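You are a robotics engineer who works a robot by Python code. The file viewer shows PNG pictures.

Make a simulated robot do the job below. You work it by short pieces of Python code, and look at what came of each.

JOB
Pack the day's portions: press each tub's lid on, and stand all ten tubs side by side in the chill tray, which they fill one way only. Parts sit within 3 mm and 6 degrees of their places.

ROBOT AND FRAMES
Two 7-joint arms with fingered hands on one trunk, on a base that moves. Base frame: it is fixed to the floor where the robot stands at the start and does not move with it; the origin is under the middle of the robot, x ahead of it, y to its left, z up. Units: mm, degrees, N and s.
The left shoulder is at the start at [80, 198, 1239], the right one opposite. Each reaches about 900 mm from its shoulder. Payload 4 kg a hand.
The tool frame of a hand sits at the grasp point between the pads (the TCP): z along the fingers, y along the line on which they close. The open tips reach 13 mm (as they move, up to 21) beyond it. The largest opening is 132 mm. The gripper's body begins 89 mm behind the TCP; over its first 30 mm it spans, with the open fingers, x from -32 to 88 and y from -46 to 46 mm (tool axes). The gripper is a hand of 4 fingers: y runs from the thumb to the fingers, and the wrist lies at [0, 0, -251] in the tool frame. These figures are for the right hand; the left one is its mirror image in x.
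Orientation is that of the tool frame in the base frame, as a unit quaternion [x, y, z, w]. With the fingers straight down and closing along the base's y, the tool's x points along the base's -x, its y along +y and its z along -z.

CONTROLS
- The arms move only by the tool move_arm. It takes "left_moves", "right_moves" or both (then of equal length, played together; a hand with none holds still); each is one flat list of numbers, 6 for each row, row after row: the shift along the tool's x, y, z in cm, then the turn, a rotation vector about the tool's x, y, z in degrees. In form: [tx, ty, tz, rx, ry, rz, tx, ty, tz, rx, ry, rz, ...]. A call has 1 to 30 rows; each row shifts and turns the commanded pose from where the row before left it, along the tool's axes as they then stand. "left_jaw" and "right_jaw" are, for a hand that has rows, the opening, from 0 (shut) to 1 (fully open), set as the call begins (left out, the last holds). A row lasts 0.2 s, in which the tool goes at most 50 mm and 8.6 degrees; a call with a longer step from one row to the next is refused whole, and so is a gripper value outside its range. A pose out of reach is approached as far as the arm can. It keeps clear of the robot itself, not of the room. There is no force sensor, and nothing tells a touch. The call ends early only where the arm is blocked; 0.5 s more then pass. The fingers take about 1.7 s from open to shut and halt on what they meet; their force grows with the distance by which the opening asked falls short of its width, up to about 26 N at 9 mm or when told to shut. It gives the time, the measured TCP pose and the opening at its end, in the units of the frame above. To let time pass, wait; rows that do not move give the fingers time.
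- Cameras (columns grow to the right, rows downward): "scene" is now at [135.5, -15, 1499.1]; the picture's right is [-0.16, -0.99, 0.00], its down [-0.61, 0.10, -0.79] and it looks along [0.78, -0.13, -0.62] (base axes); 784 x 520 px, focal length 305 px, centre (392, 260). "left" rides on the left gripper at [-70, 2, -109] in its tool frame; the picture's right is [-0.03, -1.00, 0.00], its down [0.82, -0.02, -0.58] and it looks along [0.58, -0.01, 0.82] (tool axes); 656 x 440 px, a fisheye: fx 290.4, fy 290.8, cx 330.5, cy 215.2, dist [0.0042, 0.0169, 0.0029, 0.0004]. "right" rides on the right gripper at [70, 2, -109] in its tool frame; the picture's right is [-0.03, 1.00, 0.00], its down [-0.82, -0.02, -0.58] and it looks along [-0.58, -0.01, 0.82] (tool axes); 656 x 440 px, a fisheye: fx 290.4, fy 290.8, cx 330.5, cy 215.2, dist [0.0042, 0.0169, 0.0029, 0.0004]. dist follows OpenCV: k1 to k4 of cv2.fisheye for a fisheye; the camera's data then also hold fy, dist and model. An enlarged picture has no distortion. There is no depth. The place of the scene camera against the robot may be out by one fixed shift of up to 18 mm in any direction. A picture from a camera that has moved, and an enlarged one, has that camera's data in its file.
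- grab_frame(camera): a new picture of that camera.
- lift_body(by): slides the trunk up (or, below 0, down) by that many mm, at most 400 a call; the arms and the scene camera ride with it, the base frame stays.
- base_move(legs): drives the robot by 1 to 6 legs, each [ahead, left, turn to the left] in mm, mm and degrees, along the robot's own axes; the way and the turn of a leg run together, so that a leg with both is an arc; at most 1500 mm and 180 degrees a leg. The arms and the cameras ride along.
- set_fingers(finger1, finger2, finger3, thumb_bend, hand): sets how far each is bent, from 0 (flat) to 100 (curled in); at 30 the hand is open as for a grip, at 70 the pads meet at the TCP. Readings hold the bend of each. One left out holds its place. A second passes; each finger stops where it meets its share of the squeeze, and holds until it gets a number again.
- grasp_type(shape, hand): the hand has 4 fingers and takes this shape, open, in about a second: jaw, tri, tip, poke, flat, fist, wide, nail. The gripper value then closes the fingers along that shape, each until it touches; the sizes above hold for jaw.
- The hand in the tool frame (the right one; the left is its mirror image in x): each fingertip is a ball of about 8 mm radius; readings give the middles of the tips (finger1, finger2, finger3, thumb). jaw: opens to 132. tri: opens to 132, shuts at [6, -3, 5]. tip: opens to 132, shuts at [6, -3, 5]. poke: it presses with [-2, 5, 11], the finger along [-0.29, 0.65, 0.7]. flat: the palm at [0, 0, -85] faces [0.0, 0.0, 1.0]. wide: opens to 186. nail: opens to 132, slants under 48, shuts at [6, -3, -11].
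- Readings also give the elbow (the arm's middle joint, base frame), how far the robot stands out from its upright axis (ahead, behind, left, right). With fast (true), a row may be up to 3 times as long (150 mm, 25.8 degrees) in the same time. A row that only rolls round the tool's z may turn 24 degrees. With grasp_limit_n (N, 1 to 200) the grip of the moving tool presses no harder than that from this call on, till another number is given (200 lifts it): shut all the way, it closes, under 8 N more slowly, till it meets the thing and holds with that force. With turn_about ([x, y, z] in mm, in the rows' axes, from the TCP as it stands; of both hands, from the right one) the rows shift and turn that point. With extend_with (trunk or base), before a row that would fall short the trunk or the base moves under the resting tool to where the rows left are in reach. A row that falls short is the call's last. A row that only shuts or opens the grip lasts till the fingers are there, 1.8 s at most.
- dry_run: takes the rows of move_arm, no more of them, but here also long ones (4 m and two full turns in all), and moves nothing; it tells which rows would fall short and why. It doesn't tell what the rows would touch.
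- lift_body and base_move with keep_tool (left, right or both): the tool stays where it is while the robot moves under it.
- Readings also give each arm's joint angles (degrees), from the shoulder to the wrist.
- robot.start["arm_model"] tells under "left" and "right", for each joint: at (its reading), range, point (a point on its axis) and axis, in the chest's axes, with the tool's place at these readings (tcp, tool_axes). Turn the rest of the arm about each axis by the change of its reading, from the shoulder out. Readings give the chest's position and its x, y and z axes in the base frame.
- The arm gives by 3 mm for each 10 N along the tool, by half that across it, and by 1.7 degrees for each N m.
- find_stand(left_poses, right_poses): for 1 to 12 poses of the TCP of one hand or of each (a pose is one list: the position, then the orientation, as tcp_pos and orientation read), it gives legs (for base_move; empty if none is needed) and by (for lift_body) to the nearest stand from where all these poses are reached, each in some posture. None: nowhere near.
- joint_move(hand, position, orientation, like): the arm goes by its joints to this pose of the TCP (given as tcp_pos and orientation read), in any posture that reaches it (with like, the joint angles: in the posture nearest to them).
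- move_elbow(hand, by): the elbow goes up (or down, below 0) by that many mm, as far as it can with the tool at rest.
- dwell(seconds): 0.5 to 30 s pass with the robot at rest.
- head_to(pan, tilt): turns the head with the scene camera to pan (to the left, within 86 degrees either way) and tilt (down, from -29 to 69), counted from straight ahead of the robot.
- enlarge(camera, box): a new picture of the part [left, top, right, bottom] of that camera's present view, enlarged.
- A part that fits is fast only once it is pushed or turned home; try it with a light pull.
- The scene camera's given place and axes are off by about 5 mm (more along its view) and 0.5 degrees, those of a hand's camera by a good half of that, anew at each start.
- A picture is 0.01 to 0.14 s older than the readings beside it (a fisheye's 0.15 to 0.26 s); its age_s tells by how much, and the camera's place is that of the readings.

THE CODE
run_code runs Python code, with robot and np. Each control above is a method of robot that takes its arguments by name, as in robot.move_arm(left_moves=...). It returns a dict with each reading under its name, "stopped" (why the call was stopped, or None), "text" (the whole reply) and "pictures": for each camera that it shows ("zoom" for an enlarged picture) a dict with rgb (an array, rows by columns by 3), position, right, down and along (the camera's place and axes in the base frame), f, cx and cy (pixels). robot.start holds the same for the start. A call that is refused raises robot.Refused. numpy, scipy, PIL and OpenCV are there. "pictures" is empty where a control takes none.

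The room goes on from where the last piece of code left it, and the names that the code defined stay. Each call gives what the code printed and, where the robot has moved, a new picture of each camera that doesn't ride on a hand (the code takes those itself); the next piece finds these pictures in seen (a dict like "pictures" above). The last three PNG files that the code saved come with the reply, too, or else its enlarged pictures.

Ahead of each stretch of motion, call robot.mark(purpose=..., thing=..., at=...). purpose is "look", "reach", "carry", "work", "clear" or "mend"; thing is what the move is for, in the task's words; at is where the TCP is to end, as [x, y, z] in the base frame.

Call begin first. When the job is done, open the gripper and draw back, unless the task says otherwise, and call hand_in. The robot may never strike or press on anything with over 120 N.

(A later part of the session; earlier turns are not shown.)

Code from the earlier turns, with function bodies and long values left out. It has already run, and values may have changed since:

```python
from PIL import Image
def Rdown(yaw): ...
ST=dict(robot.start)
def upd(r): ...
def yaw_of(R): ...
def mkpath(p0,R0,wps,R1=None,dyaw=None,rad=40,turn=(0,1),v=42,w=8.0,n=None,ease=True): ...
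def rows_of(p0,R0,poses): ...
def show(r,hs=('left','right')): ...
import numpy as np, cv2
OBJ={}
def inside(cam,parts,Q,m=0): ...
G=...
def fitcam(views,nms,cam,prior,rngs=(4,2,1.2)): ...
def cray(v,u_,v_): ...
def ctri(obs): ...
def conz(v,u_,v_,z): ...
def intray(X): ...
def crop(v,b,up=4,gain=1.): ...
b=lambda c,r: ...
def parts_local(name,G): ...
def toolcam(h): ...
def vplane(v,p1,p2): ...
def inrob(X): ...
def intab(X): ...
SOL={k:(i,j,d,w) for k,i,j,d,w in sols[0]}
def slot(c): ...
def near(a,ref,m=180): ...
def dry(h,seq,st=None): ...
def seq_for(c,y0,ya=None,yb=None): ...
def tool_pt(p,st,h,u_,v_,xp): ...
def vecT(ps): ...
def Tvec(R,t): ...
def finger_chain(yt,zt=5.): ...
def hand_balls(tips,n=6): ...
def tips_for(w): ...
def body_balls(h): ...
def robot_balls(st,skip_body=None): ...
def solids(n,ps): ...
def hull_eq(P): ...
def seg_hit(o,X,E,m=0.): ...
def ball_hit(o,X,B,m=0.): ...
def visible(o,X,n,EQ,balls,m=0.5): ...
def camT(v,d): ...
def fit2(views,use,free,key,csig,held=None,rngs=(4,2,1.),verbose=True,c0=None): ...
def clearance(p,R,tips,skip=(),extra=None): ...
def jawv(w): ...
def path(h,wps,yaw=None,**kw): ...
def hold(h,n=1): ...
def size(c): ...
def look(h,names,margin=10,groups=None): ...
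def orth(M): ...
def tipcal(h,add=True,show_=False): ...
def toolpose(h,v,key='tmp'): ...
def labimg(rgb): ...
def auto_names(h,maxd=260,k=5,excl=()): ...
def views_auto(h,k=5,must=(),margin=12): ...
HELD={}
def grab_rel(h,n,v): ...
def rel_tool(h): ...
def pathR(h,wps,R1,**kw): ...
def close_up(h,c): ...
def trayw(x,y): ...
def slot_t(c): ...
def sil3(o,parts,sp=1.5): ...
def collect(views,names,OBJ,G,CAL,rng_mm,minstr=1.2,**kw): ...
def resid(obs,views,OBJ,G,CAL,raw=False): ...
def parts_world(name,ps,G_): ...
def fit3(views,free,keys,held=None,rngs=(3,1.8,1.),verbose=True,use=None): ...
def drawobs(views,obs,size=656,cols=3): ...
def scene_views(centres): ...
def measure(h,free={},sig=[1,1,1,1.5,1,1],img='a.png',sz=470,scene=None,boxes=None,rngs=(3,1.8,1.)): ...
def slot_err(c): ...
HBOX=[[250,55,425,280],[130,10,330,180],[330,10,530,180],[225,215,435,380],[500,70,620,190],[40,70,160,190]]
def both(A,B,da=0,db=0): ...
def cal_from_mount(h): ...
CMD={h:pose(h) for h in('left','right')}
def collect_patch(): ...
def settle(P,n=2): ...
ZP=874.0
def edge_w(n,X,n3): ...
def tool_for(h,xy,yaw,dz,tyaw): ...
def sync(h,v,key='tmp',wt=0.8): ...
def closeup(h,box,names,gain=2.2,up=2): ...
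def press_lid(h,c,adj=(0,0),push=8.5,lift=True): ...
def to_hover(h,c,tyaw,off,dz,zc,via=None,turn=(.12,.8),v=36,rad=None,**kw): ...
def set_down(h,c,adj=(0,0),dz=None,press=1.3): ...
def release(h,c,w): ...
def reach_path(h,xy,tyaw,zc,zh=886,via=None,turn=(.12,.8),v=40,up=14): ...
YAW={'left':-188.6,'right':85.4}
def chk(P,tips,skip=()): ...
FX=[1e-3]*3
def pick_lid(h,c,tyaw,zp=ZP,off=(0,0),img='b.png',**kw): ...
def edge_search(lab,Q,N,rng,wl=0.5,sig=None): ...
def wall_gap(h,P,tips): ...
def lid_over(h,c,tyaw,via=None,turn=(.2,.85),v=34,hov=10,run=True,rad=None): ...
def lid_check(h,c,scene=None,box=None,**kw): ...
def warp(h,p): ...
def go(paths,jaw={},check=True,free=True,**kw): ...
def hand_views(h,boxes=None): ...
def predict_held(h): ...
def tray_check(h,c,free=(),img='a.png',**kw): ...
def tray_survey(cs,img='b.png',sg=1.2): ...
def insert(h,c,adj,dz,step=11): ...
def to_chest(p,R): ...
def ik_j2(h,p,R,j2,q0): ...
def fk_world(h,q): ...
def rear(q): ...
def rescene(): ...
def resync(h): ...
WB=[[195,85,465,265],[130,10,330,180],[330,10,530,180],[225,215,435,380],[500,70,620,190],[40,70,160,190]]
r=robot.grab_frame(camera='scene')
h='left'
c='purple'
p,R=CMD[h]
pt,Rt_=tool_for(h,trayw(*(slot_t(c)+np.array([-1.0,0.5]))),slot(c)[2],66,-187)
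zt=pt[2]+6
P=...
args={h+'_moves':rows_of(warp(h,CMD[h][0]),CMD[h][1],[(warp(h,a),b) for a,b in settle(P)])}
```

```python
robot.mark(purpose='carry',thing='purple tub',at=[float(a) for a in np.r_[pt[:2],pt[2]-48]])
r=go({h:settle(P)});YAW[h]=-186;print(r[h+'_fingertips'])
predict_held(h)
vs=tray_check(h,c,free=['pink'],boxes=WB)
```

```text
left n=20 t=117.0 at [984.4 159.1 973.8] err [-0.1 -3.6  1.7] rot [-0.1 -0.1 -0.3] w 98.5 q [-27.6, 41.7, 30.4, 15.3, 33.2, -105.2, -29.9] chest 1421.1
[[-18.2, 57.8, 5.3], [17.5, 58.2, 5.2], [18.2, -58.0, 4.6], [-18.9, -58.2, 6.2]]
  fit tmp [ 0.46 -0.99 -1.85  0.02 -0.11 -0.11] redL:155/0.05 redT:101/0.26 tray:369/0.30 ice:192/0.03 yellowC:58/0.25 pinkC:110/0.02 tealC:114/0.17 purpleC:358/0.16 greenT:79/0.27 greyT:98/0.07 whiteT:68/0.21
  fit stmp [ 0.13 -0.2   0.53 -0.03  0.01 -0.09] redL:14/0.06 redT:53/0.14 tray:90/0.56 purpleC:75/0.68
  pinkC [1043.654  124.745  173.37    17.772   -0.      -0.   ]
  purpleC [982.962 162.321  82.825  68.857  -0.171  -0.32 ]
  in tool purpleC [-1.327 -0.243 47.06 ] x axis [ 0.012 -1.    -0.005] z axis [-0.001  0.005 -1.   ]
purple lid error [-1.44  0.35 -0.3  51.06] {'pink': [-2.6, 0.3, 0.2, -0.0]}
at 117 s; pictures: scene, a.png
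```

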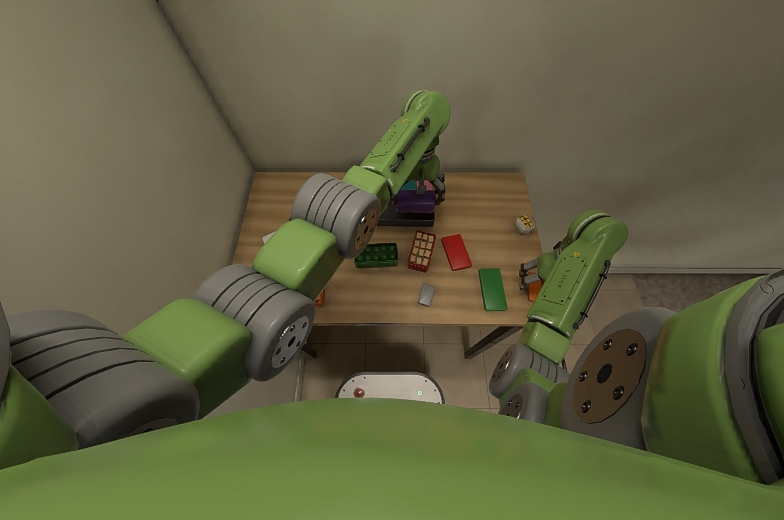

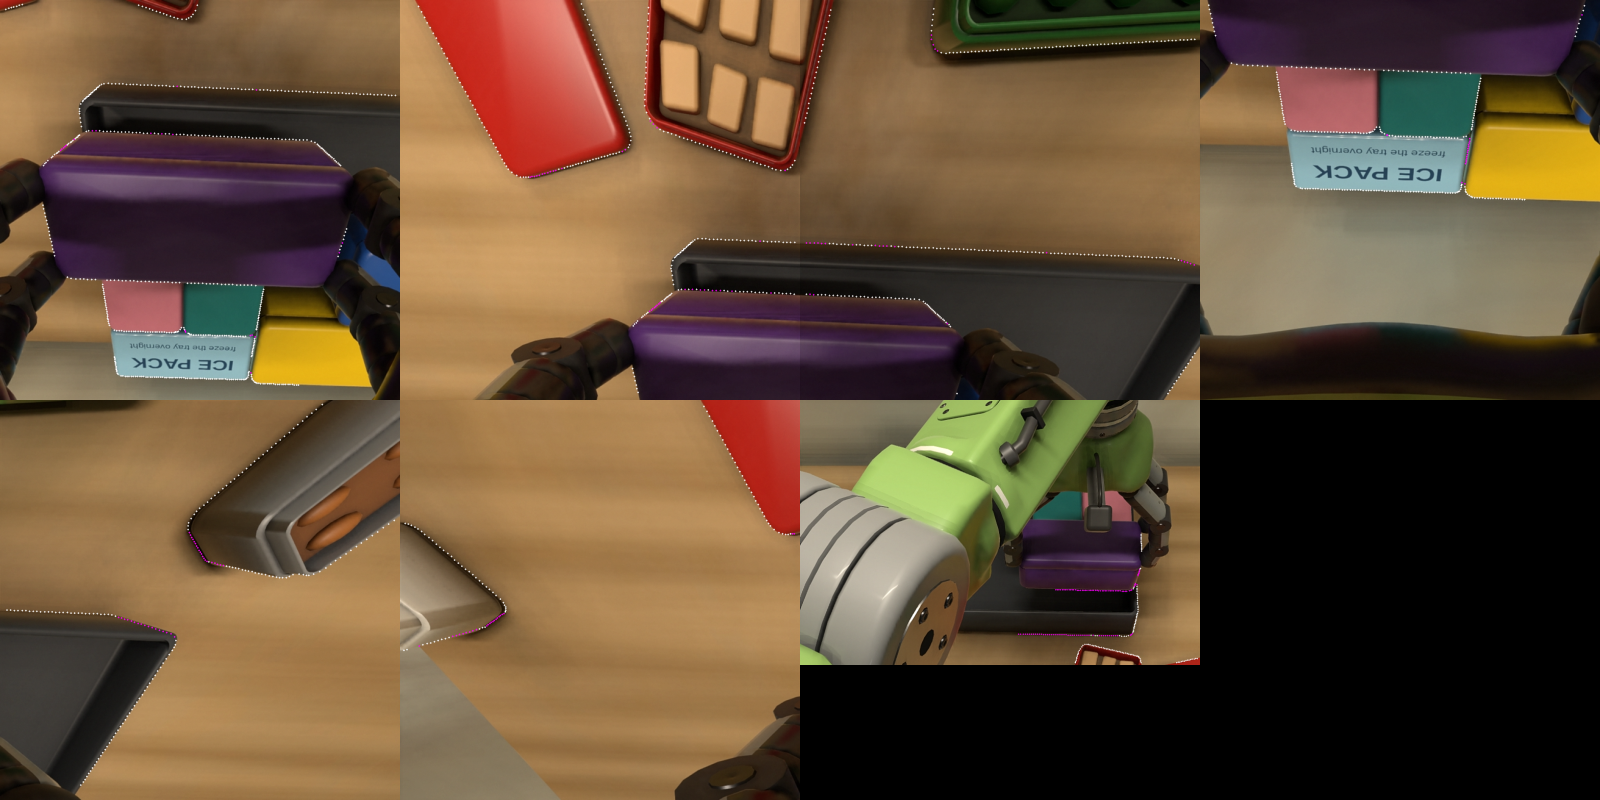

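```python
sync(h,vs[0])
p,R=CMD[h]
def slotpose(h,c,adj,dz): return tool_for(h,trayw(*(slot_t(c)+np.array(adj))),slot(c)[2],dz,yaw_of(CMD[h][1]))
P=[slotpose(h,c,a,z) for a,z in [((-1.2,.2),66),((-1.2,.2),56),((-1.1,.2),45),((-1.0,.2),34),((-.7,.1),25),((.3,0),20.5),((.5,0),G['tF']-1.)]]
print(p,[a.round(1) for a,b in P])
r=go({h:settle(P)});print(r[h+'_fingertips'])
predict_held(h)
vs=tray_check(h,c,free=['pink','teal'],boxes=WB)
```

```text
tool [984.04  162.291 975.002] yaw 173.50 tilt [-0.185 -0.138] | minus cmd [-0.482 -0.365  2.946] -0.29 | minus read [-0.36   3.191  1.202]
[984.04  162.291 975.002] [array([984.3, 162. , 972.1]), array([984.3, 162. , 962.1]), array([984.4, 162. , 951.1]), array([984.5, 162. , 940.1]), array([984.8, 161.9, 931.1]), array([985.8, 161.7, 926.6]), array([986. , 161.6, 922.9])]
 left n=9 t=119.0 at [986.  158.9 923.2] err [ 0.  -2.7  0.3] rot [0.2 0.1 0. ] w 98.5 q [-27.7, 50.5, 13.7, 15.4, 28.7, -95.3, -34.0] chest 1413.7
[[-18.2, 57.8, 5.3], [17.5, 58.2, 5.2], [18.2, -58.0, 4.6], [-18.9, -58.2, 6.2]]
  fit tmp [-0.42  0.18  0.2  -0.07 -0.02  0.06] redT:87/0.08 tray:318/0.10 pinkC:130/0.04 tealC:131/0.07 purpleC:187/0.11 redL:122/0.34 greenT:43/0.21 ice:108/0.02 yellowC:15/0.65 greyT:45/0.22
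  fit stmp [ 0.08 -0.11 -0.   -0.02  0.    0.03] redL:14/0.08 redT:53/0.05 tray:74/0.17 purpleC:20/0.30
  pinkC [1044.246  125.153  173.122   17.787   -0.      -0.   ]
  tealC [1067.773  169.151   -6.651   17.762    0.      -0.   ]
  purpleC [984.736 161.393  83.203  16.989   0.15   -0.084]
  in tool purpleC [-1.388 -0.089 47.008] x axis [ 0.011 -1.    -0.004] z axis [-0.001  0.004 -1.   ]
purple lid error [ 0.61 -0.55  0.08 -0.81] {'pink': [-2.0, 0.8, -0.0, -0.0], 'teal': [-2.0, -0.8, 0.2, -0.0]}
at 119 s; pictures: scene, a.png
```

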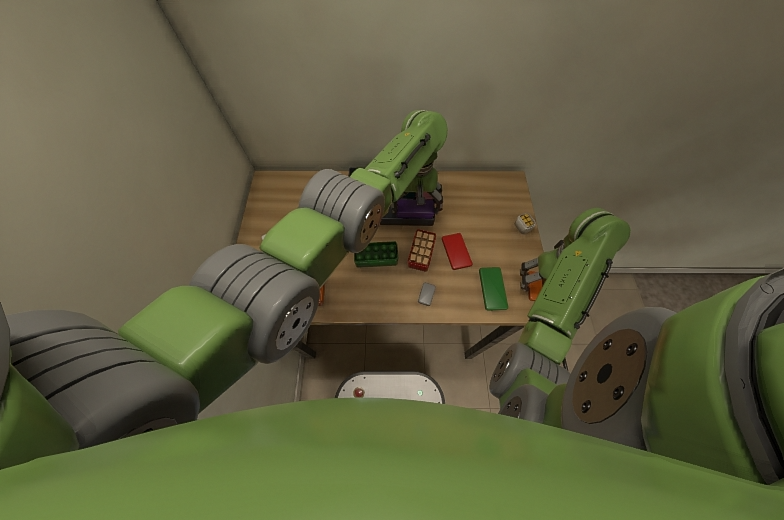

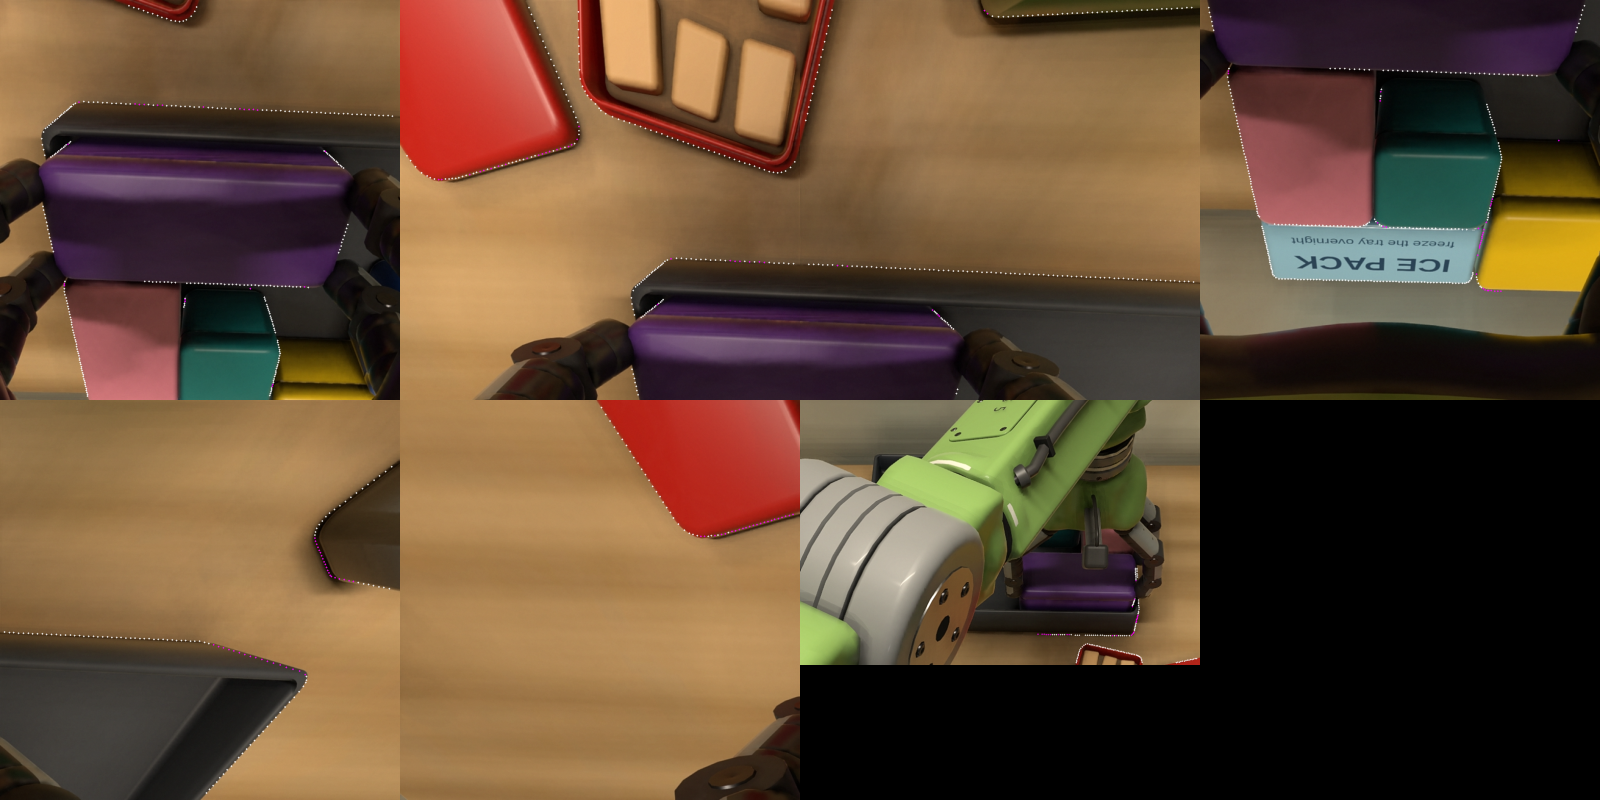

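```python
sync(h,vs[0])
release(h,c,114)
L=OBJ['whiteL'];ty=near(L[2],-66,180)
P=reach_path(h,L[:2],ty,(958,935),zh=889,via=[[975,400,950]],up=22,turn=(.08,.85))
print([tuple(np.round(a).astype(int).tolist())+(round(yaw_of(b)),) for a,b in P],len(P))
print(wall_gap(h,P[8:],tips_for(46)));chk(P[4:],tips_for(60))
go({h:P[:2]})
robot.mark(purpose='reach',thing='white lid',at=[float(L[0]),float(L[1]),874.])
r=go({h:settle(P[2:])},{h:jawv(46)});YAW[h]=ty
tray_survey(['purple','pink','teal','blue','yellow'])
```

```text
tool [986.087 161.22  923.075] yaw 173.84 tilt [0.172 0.077] | minus cmd [ 0.118 -0.425  0.137] 0.04 | minus read [ 0.087  2.32  -0.125]
 left n=1 t=121.0 at [985.9 159.9 922.1] err [-0.2 -1.3 -1. ] rot [-0.1  0.  -0. ] w 116.2 q [-27.6, 49.4, 14.8, 15.6, 28.8, -95.6, -33.9] chest 1413.7
   [[-18.1, 65.6, 5.2], [17.5, 66.7, 5.2], [17.7, -65.5, 5.5], [-18.2, -65.8, 4.2]]
[(986, 161, 932, 174), (986, 161, 945, 174), (985, 176, 957, 174), (984, 206, 956, 179), (983, 230, 956, -174), (982, 253, 955, -166), (981, 277, 954, -158), (980, 300, 953, -150), (979, 324, 953, -142), (977, 347, 952, -134), (976, 371, 951, -126), (974, 394, 950, -118), (972, 418, 948, -111), (970, 441, 947, -103), (968, 465, 945, -95), (965, 488, 943, -87), (962, 512, 941, -79), (960, 535, 939, -71), (957, 564, 936, -66), (954, 582, 907, -66), (954, 582, 889, -66)] 21
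(np.float64(46.6), np.float64(166.8))
  near: []
 left n=2 t=121.8 at [984.2 161.5 945.1] err [-1.9  0.3  0. ] rot [-0.1 -0.1 -0. ] w 116.2 q [-27.6, 45.7, 21.9, 14.9, 30.3, -99.1, -32.5] chest 1421.9
 left n=21 t=127.0 at [953.7 577.8 888. ] err [-0.7 -4.2 -1. ] rot [0.1 0.1 0.1] w 46.8 q [17.2, 1.6, 59.2, 23.3, 31.2, -101.1, 44.2] chest 1426.3
  fit stmp [ 0.25  0.63  0.06  0.04 -0.01 -0.  ] redL:16/0.21 greyT:50/0.11 redT:52/0.03 tray:370/0.06 ice:106/0.14 yellowC:139/0.10 blueC:148/0.08 pinkC:98/0.05 tealC:70/0.18 purpleC:127/0.04
{'purple': [0.5, -0.5, -0.0, -0.0], 'pink': [-0.5, 0.2, 0.0, 0.0], 'teal': [-1.2, -0.6, -0.0, -0.0], 'blue': [-1.3, -0.4, -0.1, -0.0], 'yellow': [-1.1, 0.3, -0.2, 0.0]}
at 127 s; pictures: scene, b.png
```

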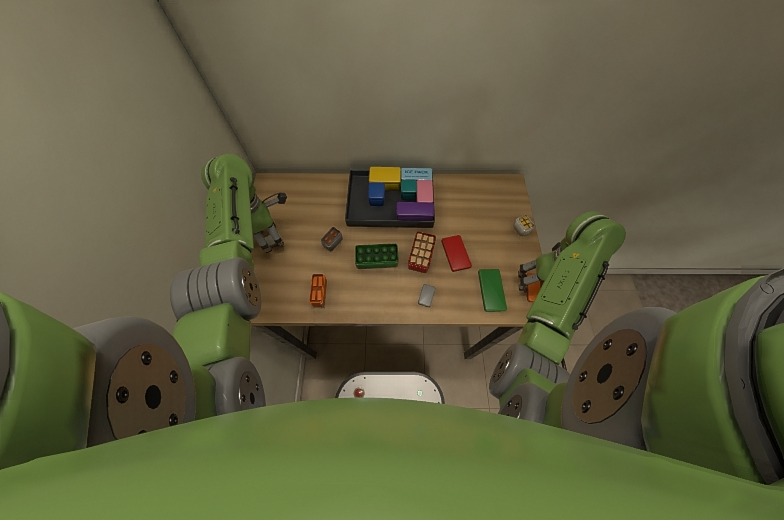

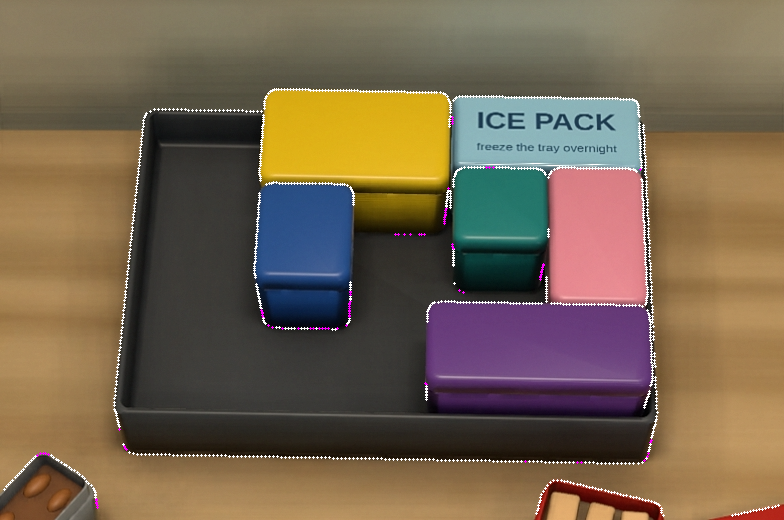

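```python
h='right';c='orange'
vs,obs=measure(h,free={c+'L':[1.5,1.5,.5]+FX},scene=[OBJ[c+'L']],rngs=(4,2,1.1),sz=400);sync(h,vs[0])
T=OBJ[c+'T'];p,R=CMD[h]
P=mkpath(p,R,[np.r_[p[:2],928],np.r_[790,0,928],np.r_[790,300,928],np.r_[T[:2],926],np.r_[T[:2],897]],Rdown(-4.8),rad=[24,60,60,9],v=40)
print(len(P),robot.dry_run(right_moves=rows_of(p,R,P))['text'])
```

```text
fit tmp [-0.86 -0.89 -1.07 -0.03  0.05 -0.09] orangeL:315/0.05 greenL:187/0.03 whiteT:74/0.40 redL:52/0.10
  fit stmp [ 0.03  0.01  0.23  0.01 -0.    0.08] greenL:233/0.09 orangeL:7/0.12
  orangeL [ 734.869 -132.755  -13.885    0.       0.       0.   ]
  tool [ 734.905 -133.816  886.796] yaw -13.85 tilt [0.141 0.208] | minus cmd [-0.068 -0.851 -0.204] 0.05 | minus read [-0.495  1.084  0.296]
18 every row is in reach
right fingertips at the last pose, as now bent (base frame): [[762.0, 476.0, 890.0], [798.0, 473.0, 890.0], [792.0, 411.0, 890.0], [757.0, 414.0, 890.0]]
at 127 s; pictures: scene, a.png
```

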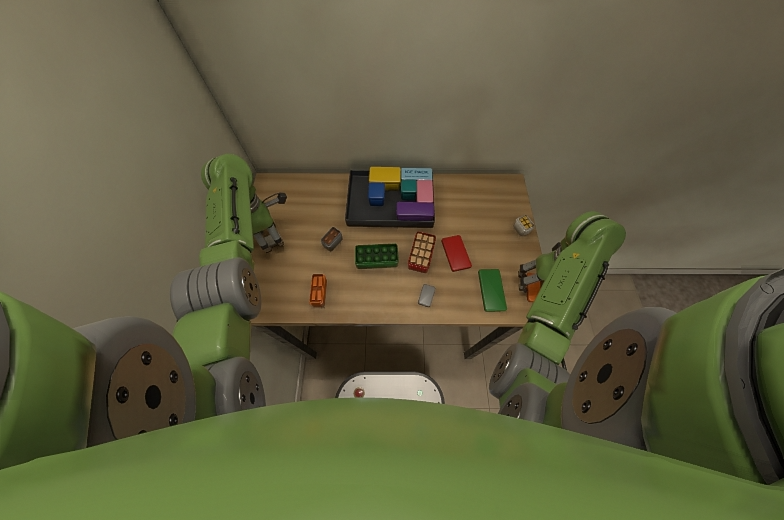

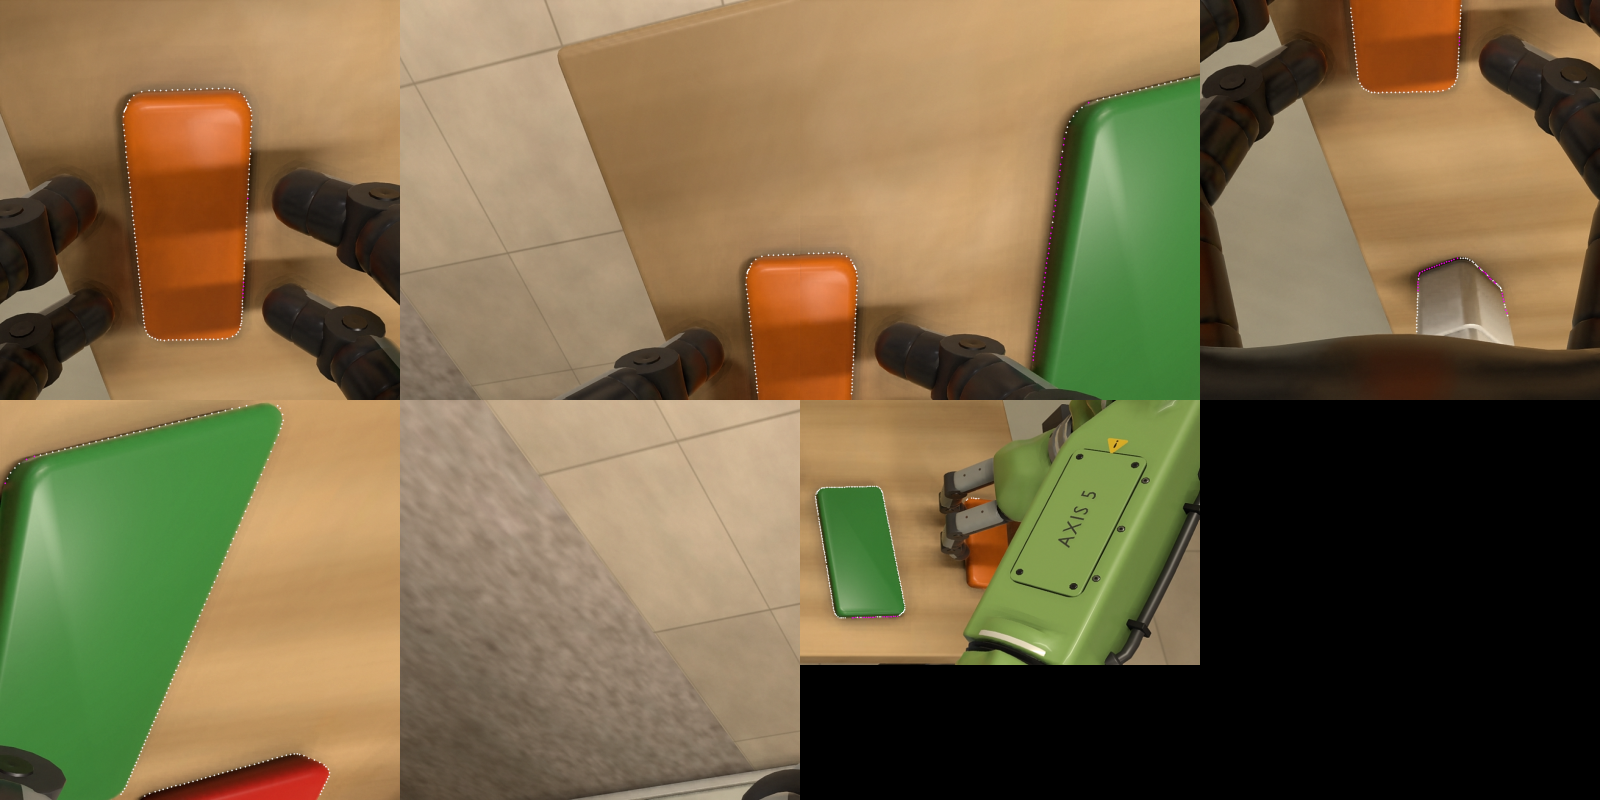

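```python
print(ZP)
robot.mark(purpose='reach',thing='orange lid',at=[734.9,-132.8,873.6])
vs=pick_lid(h,c,-13.9,zp=873.6)
```

```text
874.0
 right n=3 t=128.0 at [ 734.5 -134.8  875.3] err [-0.4 -2.   1.7] rot [ 0.1 -0.2 -0. ] w 46.7 q [33.2, -11.9, 30.2, 80.6, 138.0, 122.4, 22.8] chest 1426.8
 right n=2 t=129.4 at [ 735.1 -135.3  874.4] err [ 0.2 -2.5  0.8] rot [ 0.1 -0.1 -0. ] w 30.8 q [33.1, -11.8, 30.1, 80.6, 138.0, 122.3, 22.9] chest 1426.7
   [[18.1, 22.8, 4.1], [-18.5, 21.5, 3.4], [-18.0, -22.3, 3.9], [18.4, -21.0, 3.3]]
  fit tmp [ 0.41 -2.52 -0.81 -0.16 -0.09  0.14] orangeL:205/0.07 greenL:188/0.05 whiteT:64/0.58 redL:30/0.09
  orangeL [ 734.576 -132.181  -16.235    0.176    0.007   -0.076]
  in tool orangeL [ 0.164  0.47  14.623] x axis [-0.999 -0.039  0.004] z axis [-0.004  0.001 -1.   ]
   tool-cmd [-0.331  0.077  0.278]
at 129 s; pictures: scene, b.png
```

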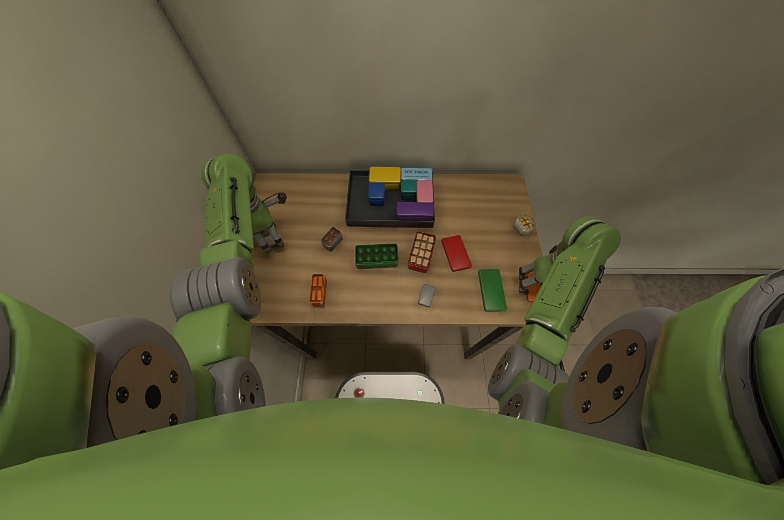

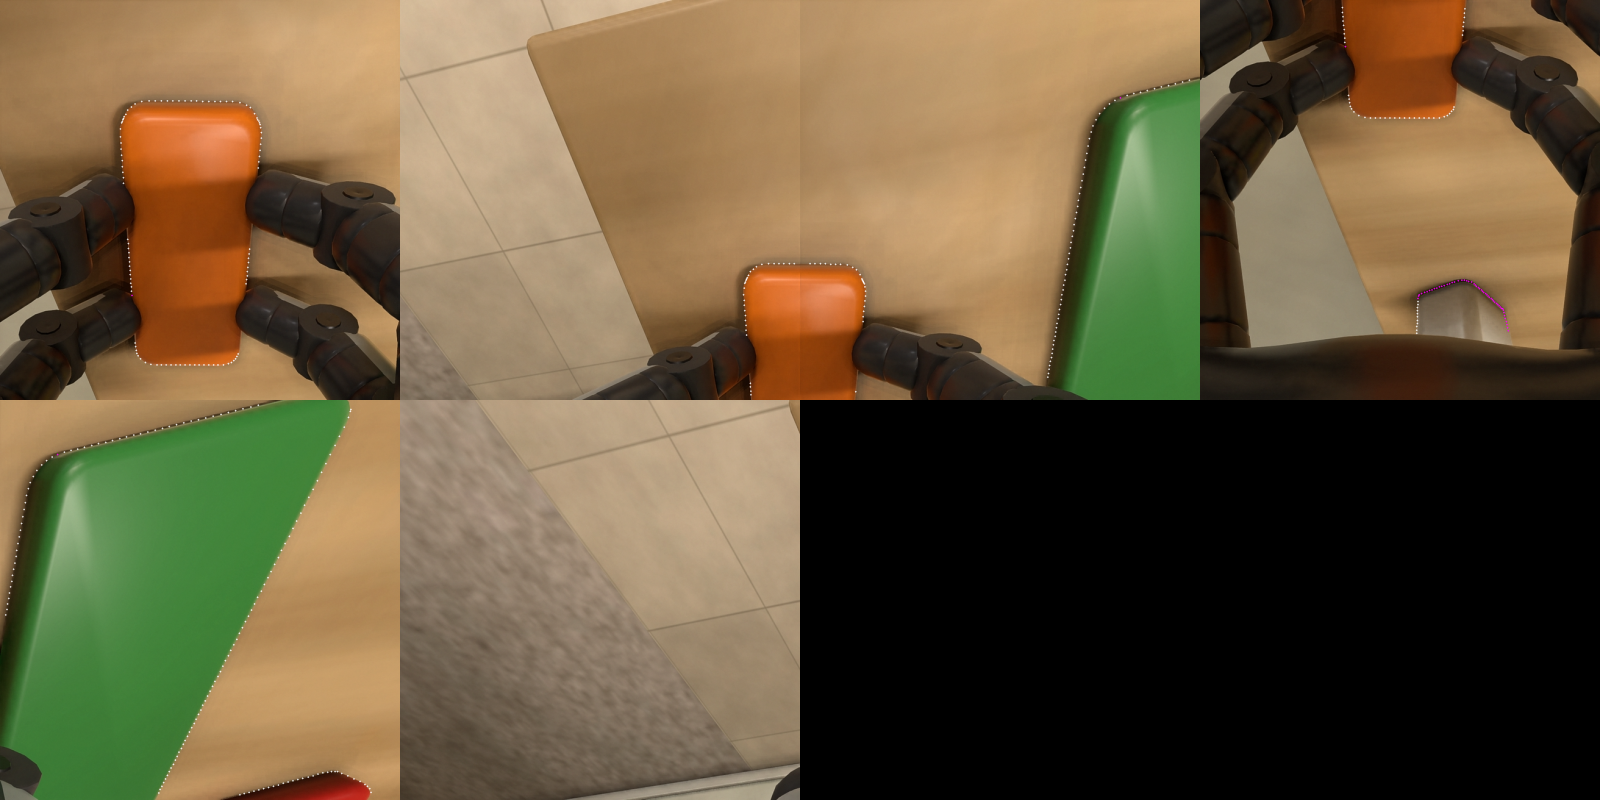

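```python
sync(h,vs[0])
lid_over(h,c,-3,via=[[808,-50],[815,220]],v=40,rad=[24,90,120,9])
predict_held(h)
lid_check(h,c,scene=[OBJ[c+'T']],box=[230,60,430,260])
```

```text
tool [ 734.538 -132.678  873.878] yaw -13.99 tilt [ 0.081 -0.167] | minus cmd [-0.331  0.077  0.278] -0.10 | minus read [-0.562  2.622 -0.522]
  near: []
  walls (np.float64(196.8), np.float64(308.1)) 18
 right n=20 t=134.2 at [777.  442.1 923.6] err [-0.3 -2.2 -2.2] rot [-0.2  0.2 -0.1] w 30.6 q [-53.3, 17.0, 16.3, 69.0, 133.9, 128.4, 94.2] chest 1425.6
   [[18.1, 22.8, 4.1], [-18.5, 21.5, 3.4], [-18.0, -22.3, 3.9], [18.4, -21.0, 3.3]]
  fit tmp [ 1.08 -1.29 -2.16  0.08  0.09 -0.14] orangeL:148/0.11 orangeT:114/0.15 greyT:161/0.09 tray:48/0.90 greyL:60/0.18 redT:29/0.28
  fit stmp [0. 0. 0. 0. 0. 0.] 
  orangeT [777.01  444.87   -4.824  -0.     -0.      0.   ]
  orangeL [775.163 447.5    -4.57   50.693  -0.38    0.564]
  in tool orangeL [ 0.077  0.521 14.366] x axis [-0.999 -0.038  0.002] z axis [-0.002  0.001 -1.   ]
  tool [775.326 447.061 924.139] yaw -2.40 tilt [-0.247  0.273] | minus cmd [-2.004  2.732 -1.662] 0.16 | minus read [-1.674  4.961  0.539]
lid-tub [-1.847  2.63 ] 0.25332629267207807
at 134 s; pictures: scene, a.png, b.png
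```

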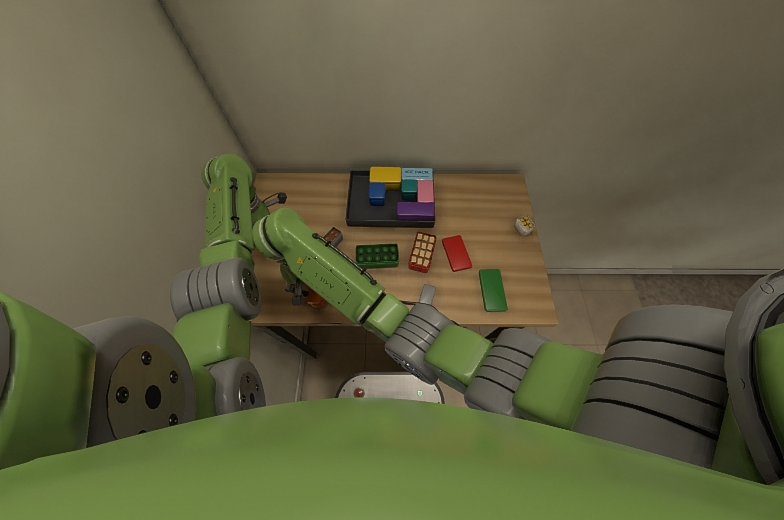

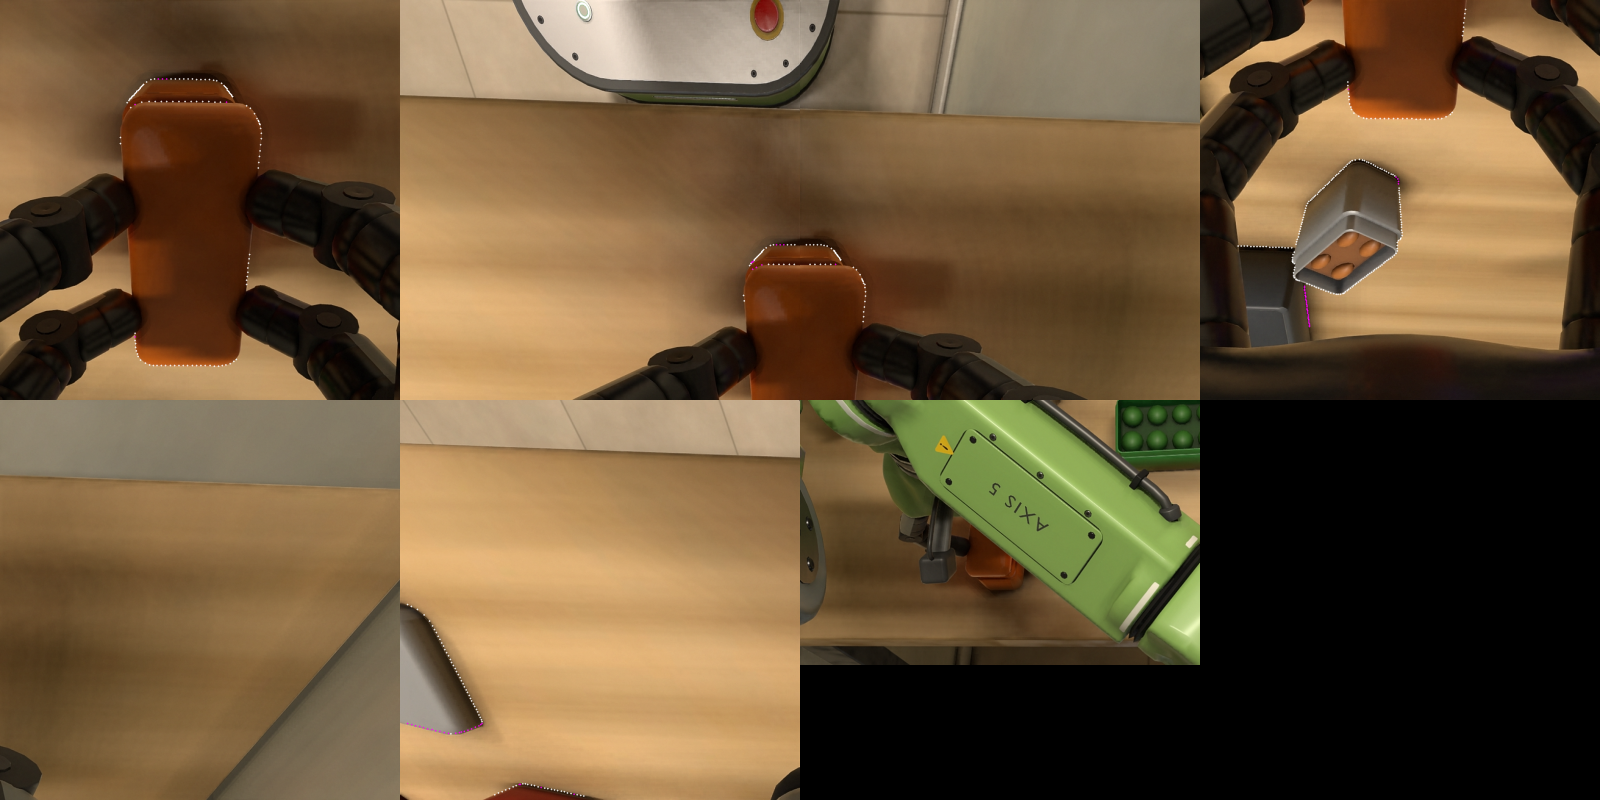

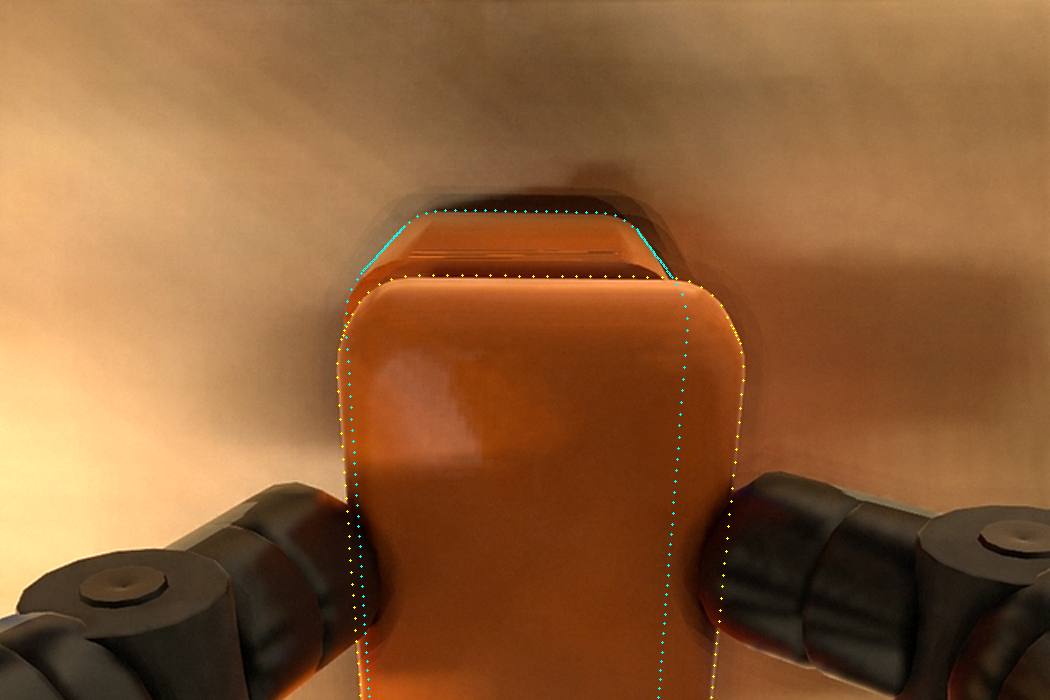

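```python
ok=press_lid(h,c)
if ok:
    close_up(h,c)
    vs,obs=measure(h,rngs=(4,2,1.1),sz=400,scene=[OBJ[c+'C']]);sync(h,vs[0])
    Image.fromarray(closeup(h,[230,60,430,260],[c+'C'],gain=1.8,up=1.6)[:700]).save('b.png')
```

```text
right n=5 t=135.5 at [779.8 441.9 906.6] err [ 2.7 -2.4  0.3] rot [ 0.1 -0.5  0. ] w 31.1 q [-52.8, 17.2, 14.2, 68.6, 136.7, 123.7, 96.6] chest 1425.7
  short of seat by 0.8 [[18.1, 22.8, 4.1], [-18.5, 21.5, 3.4], [-18.0, -22.3, 3.9], [18.4, -21.0, 3.3]]
 right n=3 t=136.2 at [779.5 442.7 905.7] err [ 2.4 -1.6  6.9] rot [ 0.3 -0.5 -0.1] w 31.4 q [-52.8, 17.7, 13.7, 68.1, 137.4, 122.6, 97.3] chest 1427.5
  pressed, gave by 7.4 [[18.1, 22.8, 4.1], [-18.5, 21.5, 3.4], [-18.0, -22.3, 3.9], [18.4, -21.0, 3.3]]
 right n=5 t=137.5 at [778.9 440.  925. ] err [ 1.8 -4.3 -1.3] rot [ 0.1 -0.3 -0.1] w 31.0 q [-52.9, 16.1, 16.8, 70.1, 133.7, 128.5, 93.8] chest 1426.6
[[18.1, 22.8, 4.1], [-18.5, 21.5, 3.4], [-18.0, -22.3, 3.9], [18.4, -21.0, 3.3]]
  fit tmp [-0.89 -2.28 -3.51  0.06  0.47 -0.1 ] orangeC:286/0.09 greyT:159/0.08 greenT:4/0.89 tray:40/0.40 greyL:62/0.16 redT:34/0.48
  fit stmp [0. 0. 0. 0. 0. 0.] 
  orangeC [774.867 443.335  -4.427  19.511   0.361   0.257]
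  in tool orangeC [ 0.21   0.601 48.163] x axis [-0.999 -0.038  0.008] z axis [-0.008 -0.001 -1.   ]
  tool [774.887 442.508 926.749] yaw -2.26 tilt [ 0.137 -0.317] | minus cmd [-2.164 -1.835  0.405] 0.40 | minus read [-4.013  2.508  1.749]
at 137 s; pictures: scene, a.png, b.png
```

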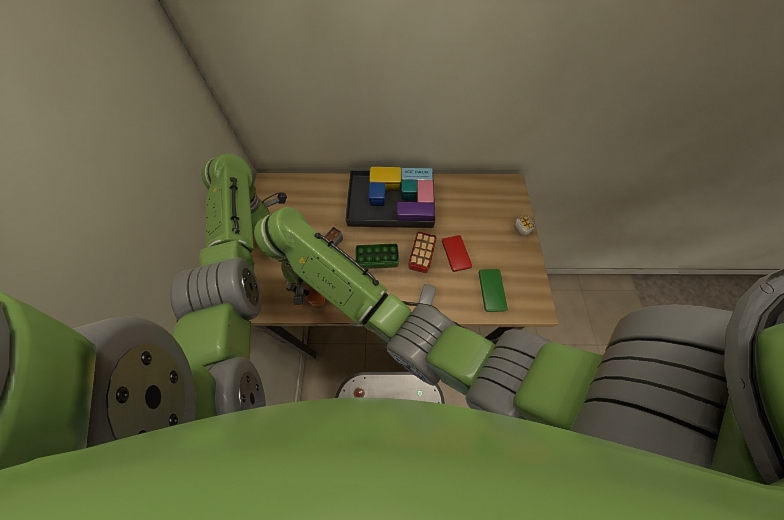

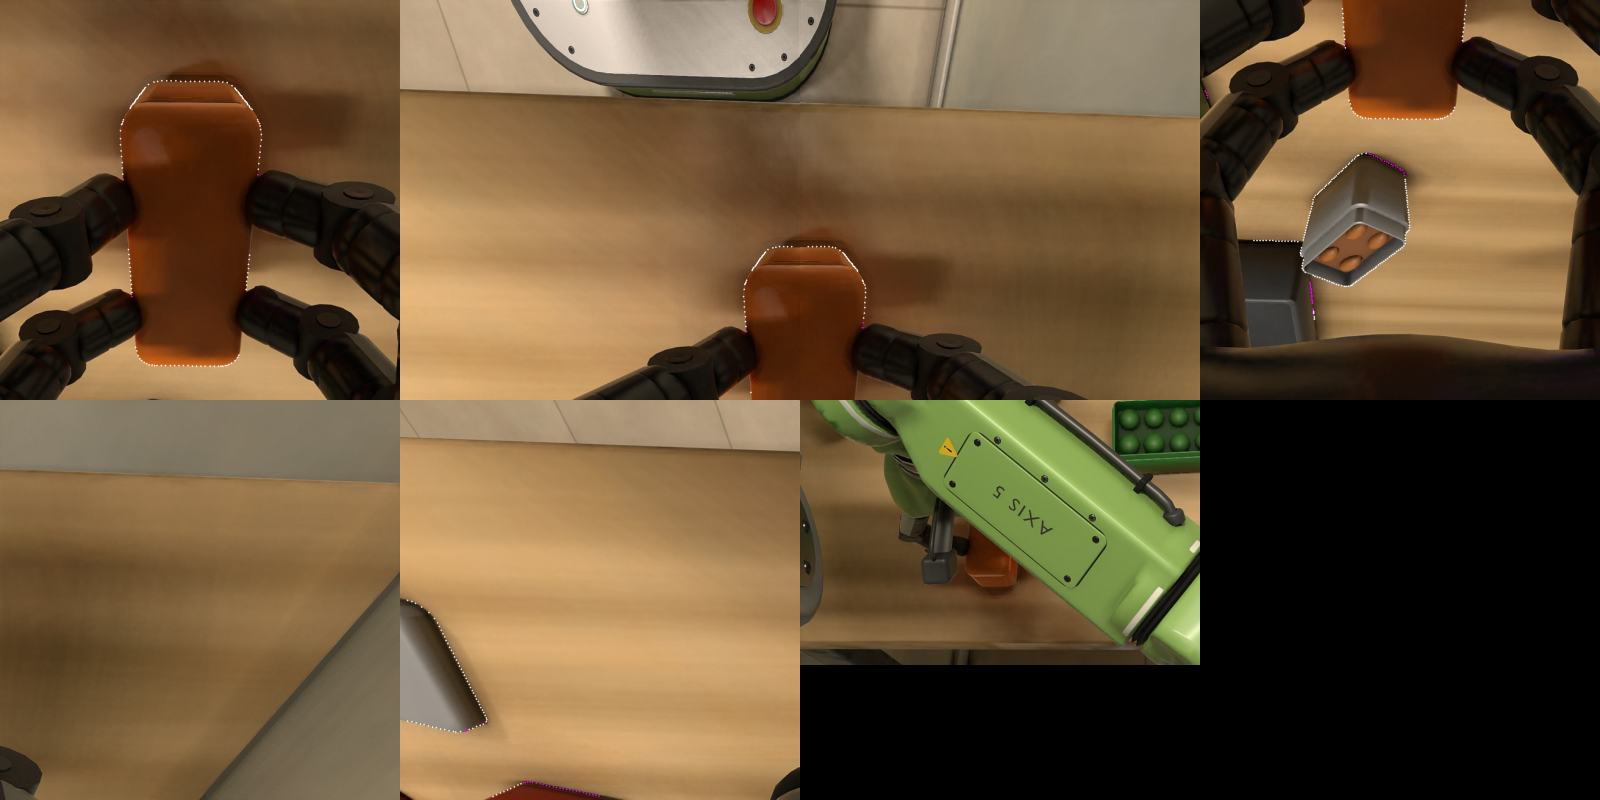

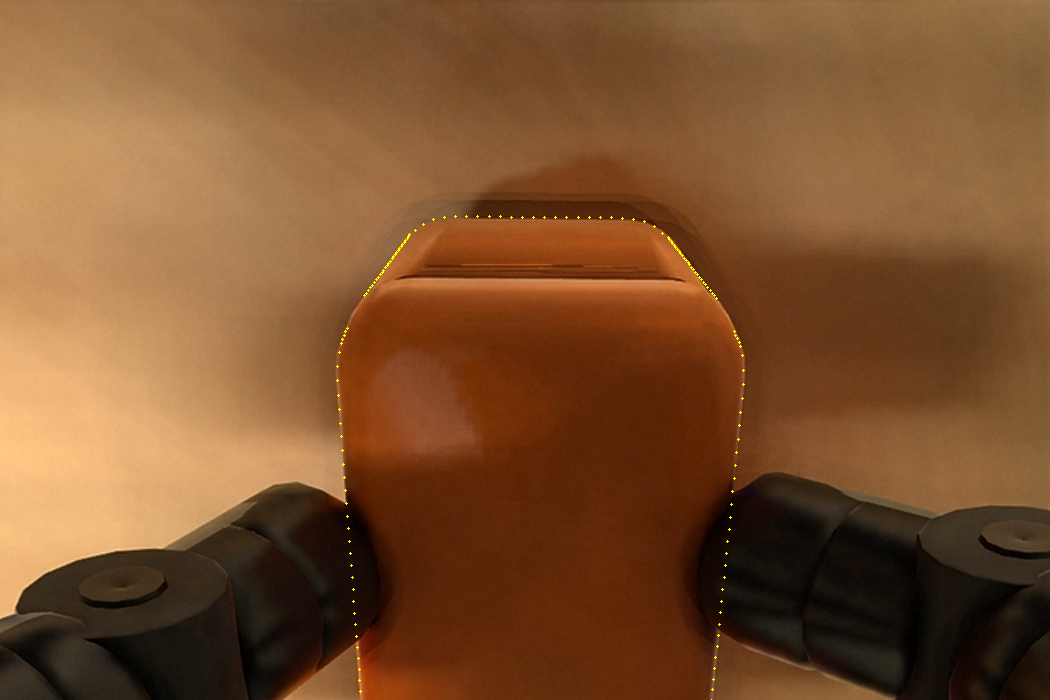

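```python
robot.mark(purpose='carry',thing='orange tub',at=[float(a) for a in np.r_[slot(c)[:2],938]])
r=to_hover(h,c,-5,np.array([0.5,0]),67,72,v=38,rad=[40,14]);YAW[h]=yaw_of(CMD[h][1])
predict_held(h)
vs=tray_check(h,c,free=['blue','purple'])
```

```text
path [(775, 442, 946), (789, 430, 975), (815, 407, 979), (841, 383, 979), (868, 359, 979), (894, 335, 979), (921, 312, 979), (948, 288, 979), (974, 264, 979), (1001, 240, 979), (1011, 231, 974)]
 right n=13 t=140.2 at [1013.1  226.4  973. ] err [ 2.1 -4.4 -1.2] rot [ 0.1 -0.1 -0.3] w 30.9 q [-19.3, 41.8, 9.6, 45.7, 139.4, 119.3, 68.1] chest 1425.7
  fit tmp [-0.26 -0.23 -0.85  0.07  0.04 -0.12] tray:347/0.09 yellowC:123/0.06 blueC:8/0.17 tealC:28/0.16 purpleC:227/0.07 orangeC:244/0.07 redL:89/0.24 redT:109/0.13 pinkC:23/0.51 greyT:128/0.22 ice:35/0.12
  fit stmp [ 0.58 -0.32 -0.11 -0.01 -0.03  0.  ] greyT:51/0.06 tray:222/0.05 yellowC:18/0.09 blueC:46/0.05 purpleC:4/0.17 orangeC:38/0.59
  blueC [1061.947  267.146   -7.081   17.756    0.       0.   ]
  purpleC [984.719 161.929  83.173  17.78    0.      0.   ]
  orangeC [1013.026  229.59    -6.949   67.297    0.168    0.456]
  in tool orangeC [ 0.202  0.741 48.026] x axis [-0.999 -0.037  0.01 ] z axis [-0.01  -0.004 -1.   ]
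orange lid error [ 2.86 -1.54 -0.07 49.5 ] {'blue': [-1.5, -0.4, -0.2, -0.0], 'purple': [0.6, 0.1, 0.0, -0.0]}
at 140 s; pictures: scene, a.png
```

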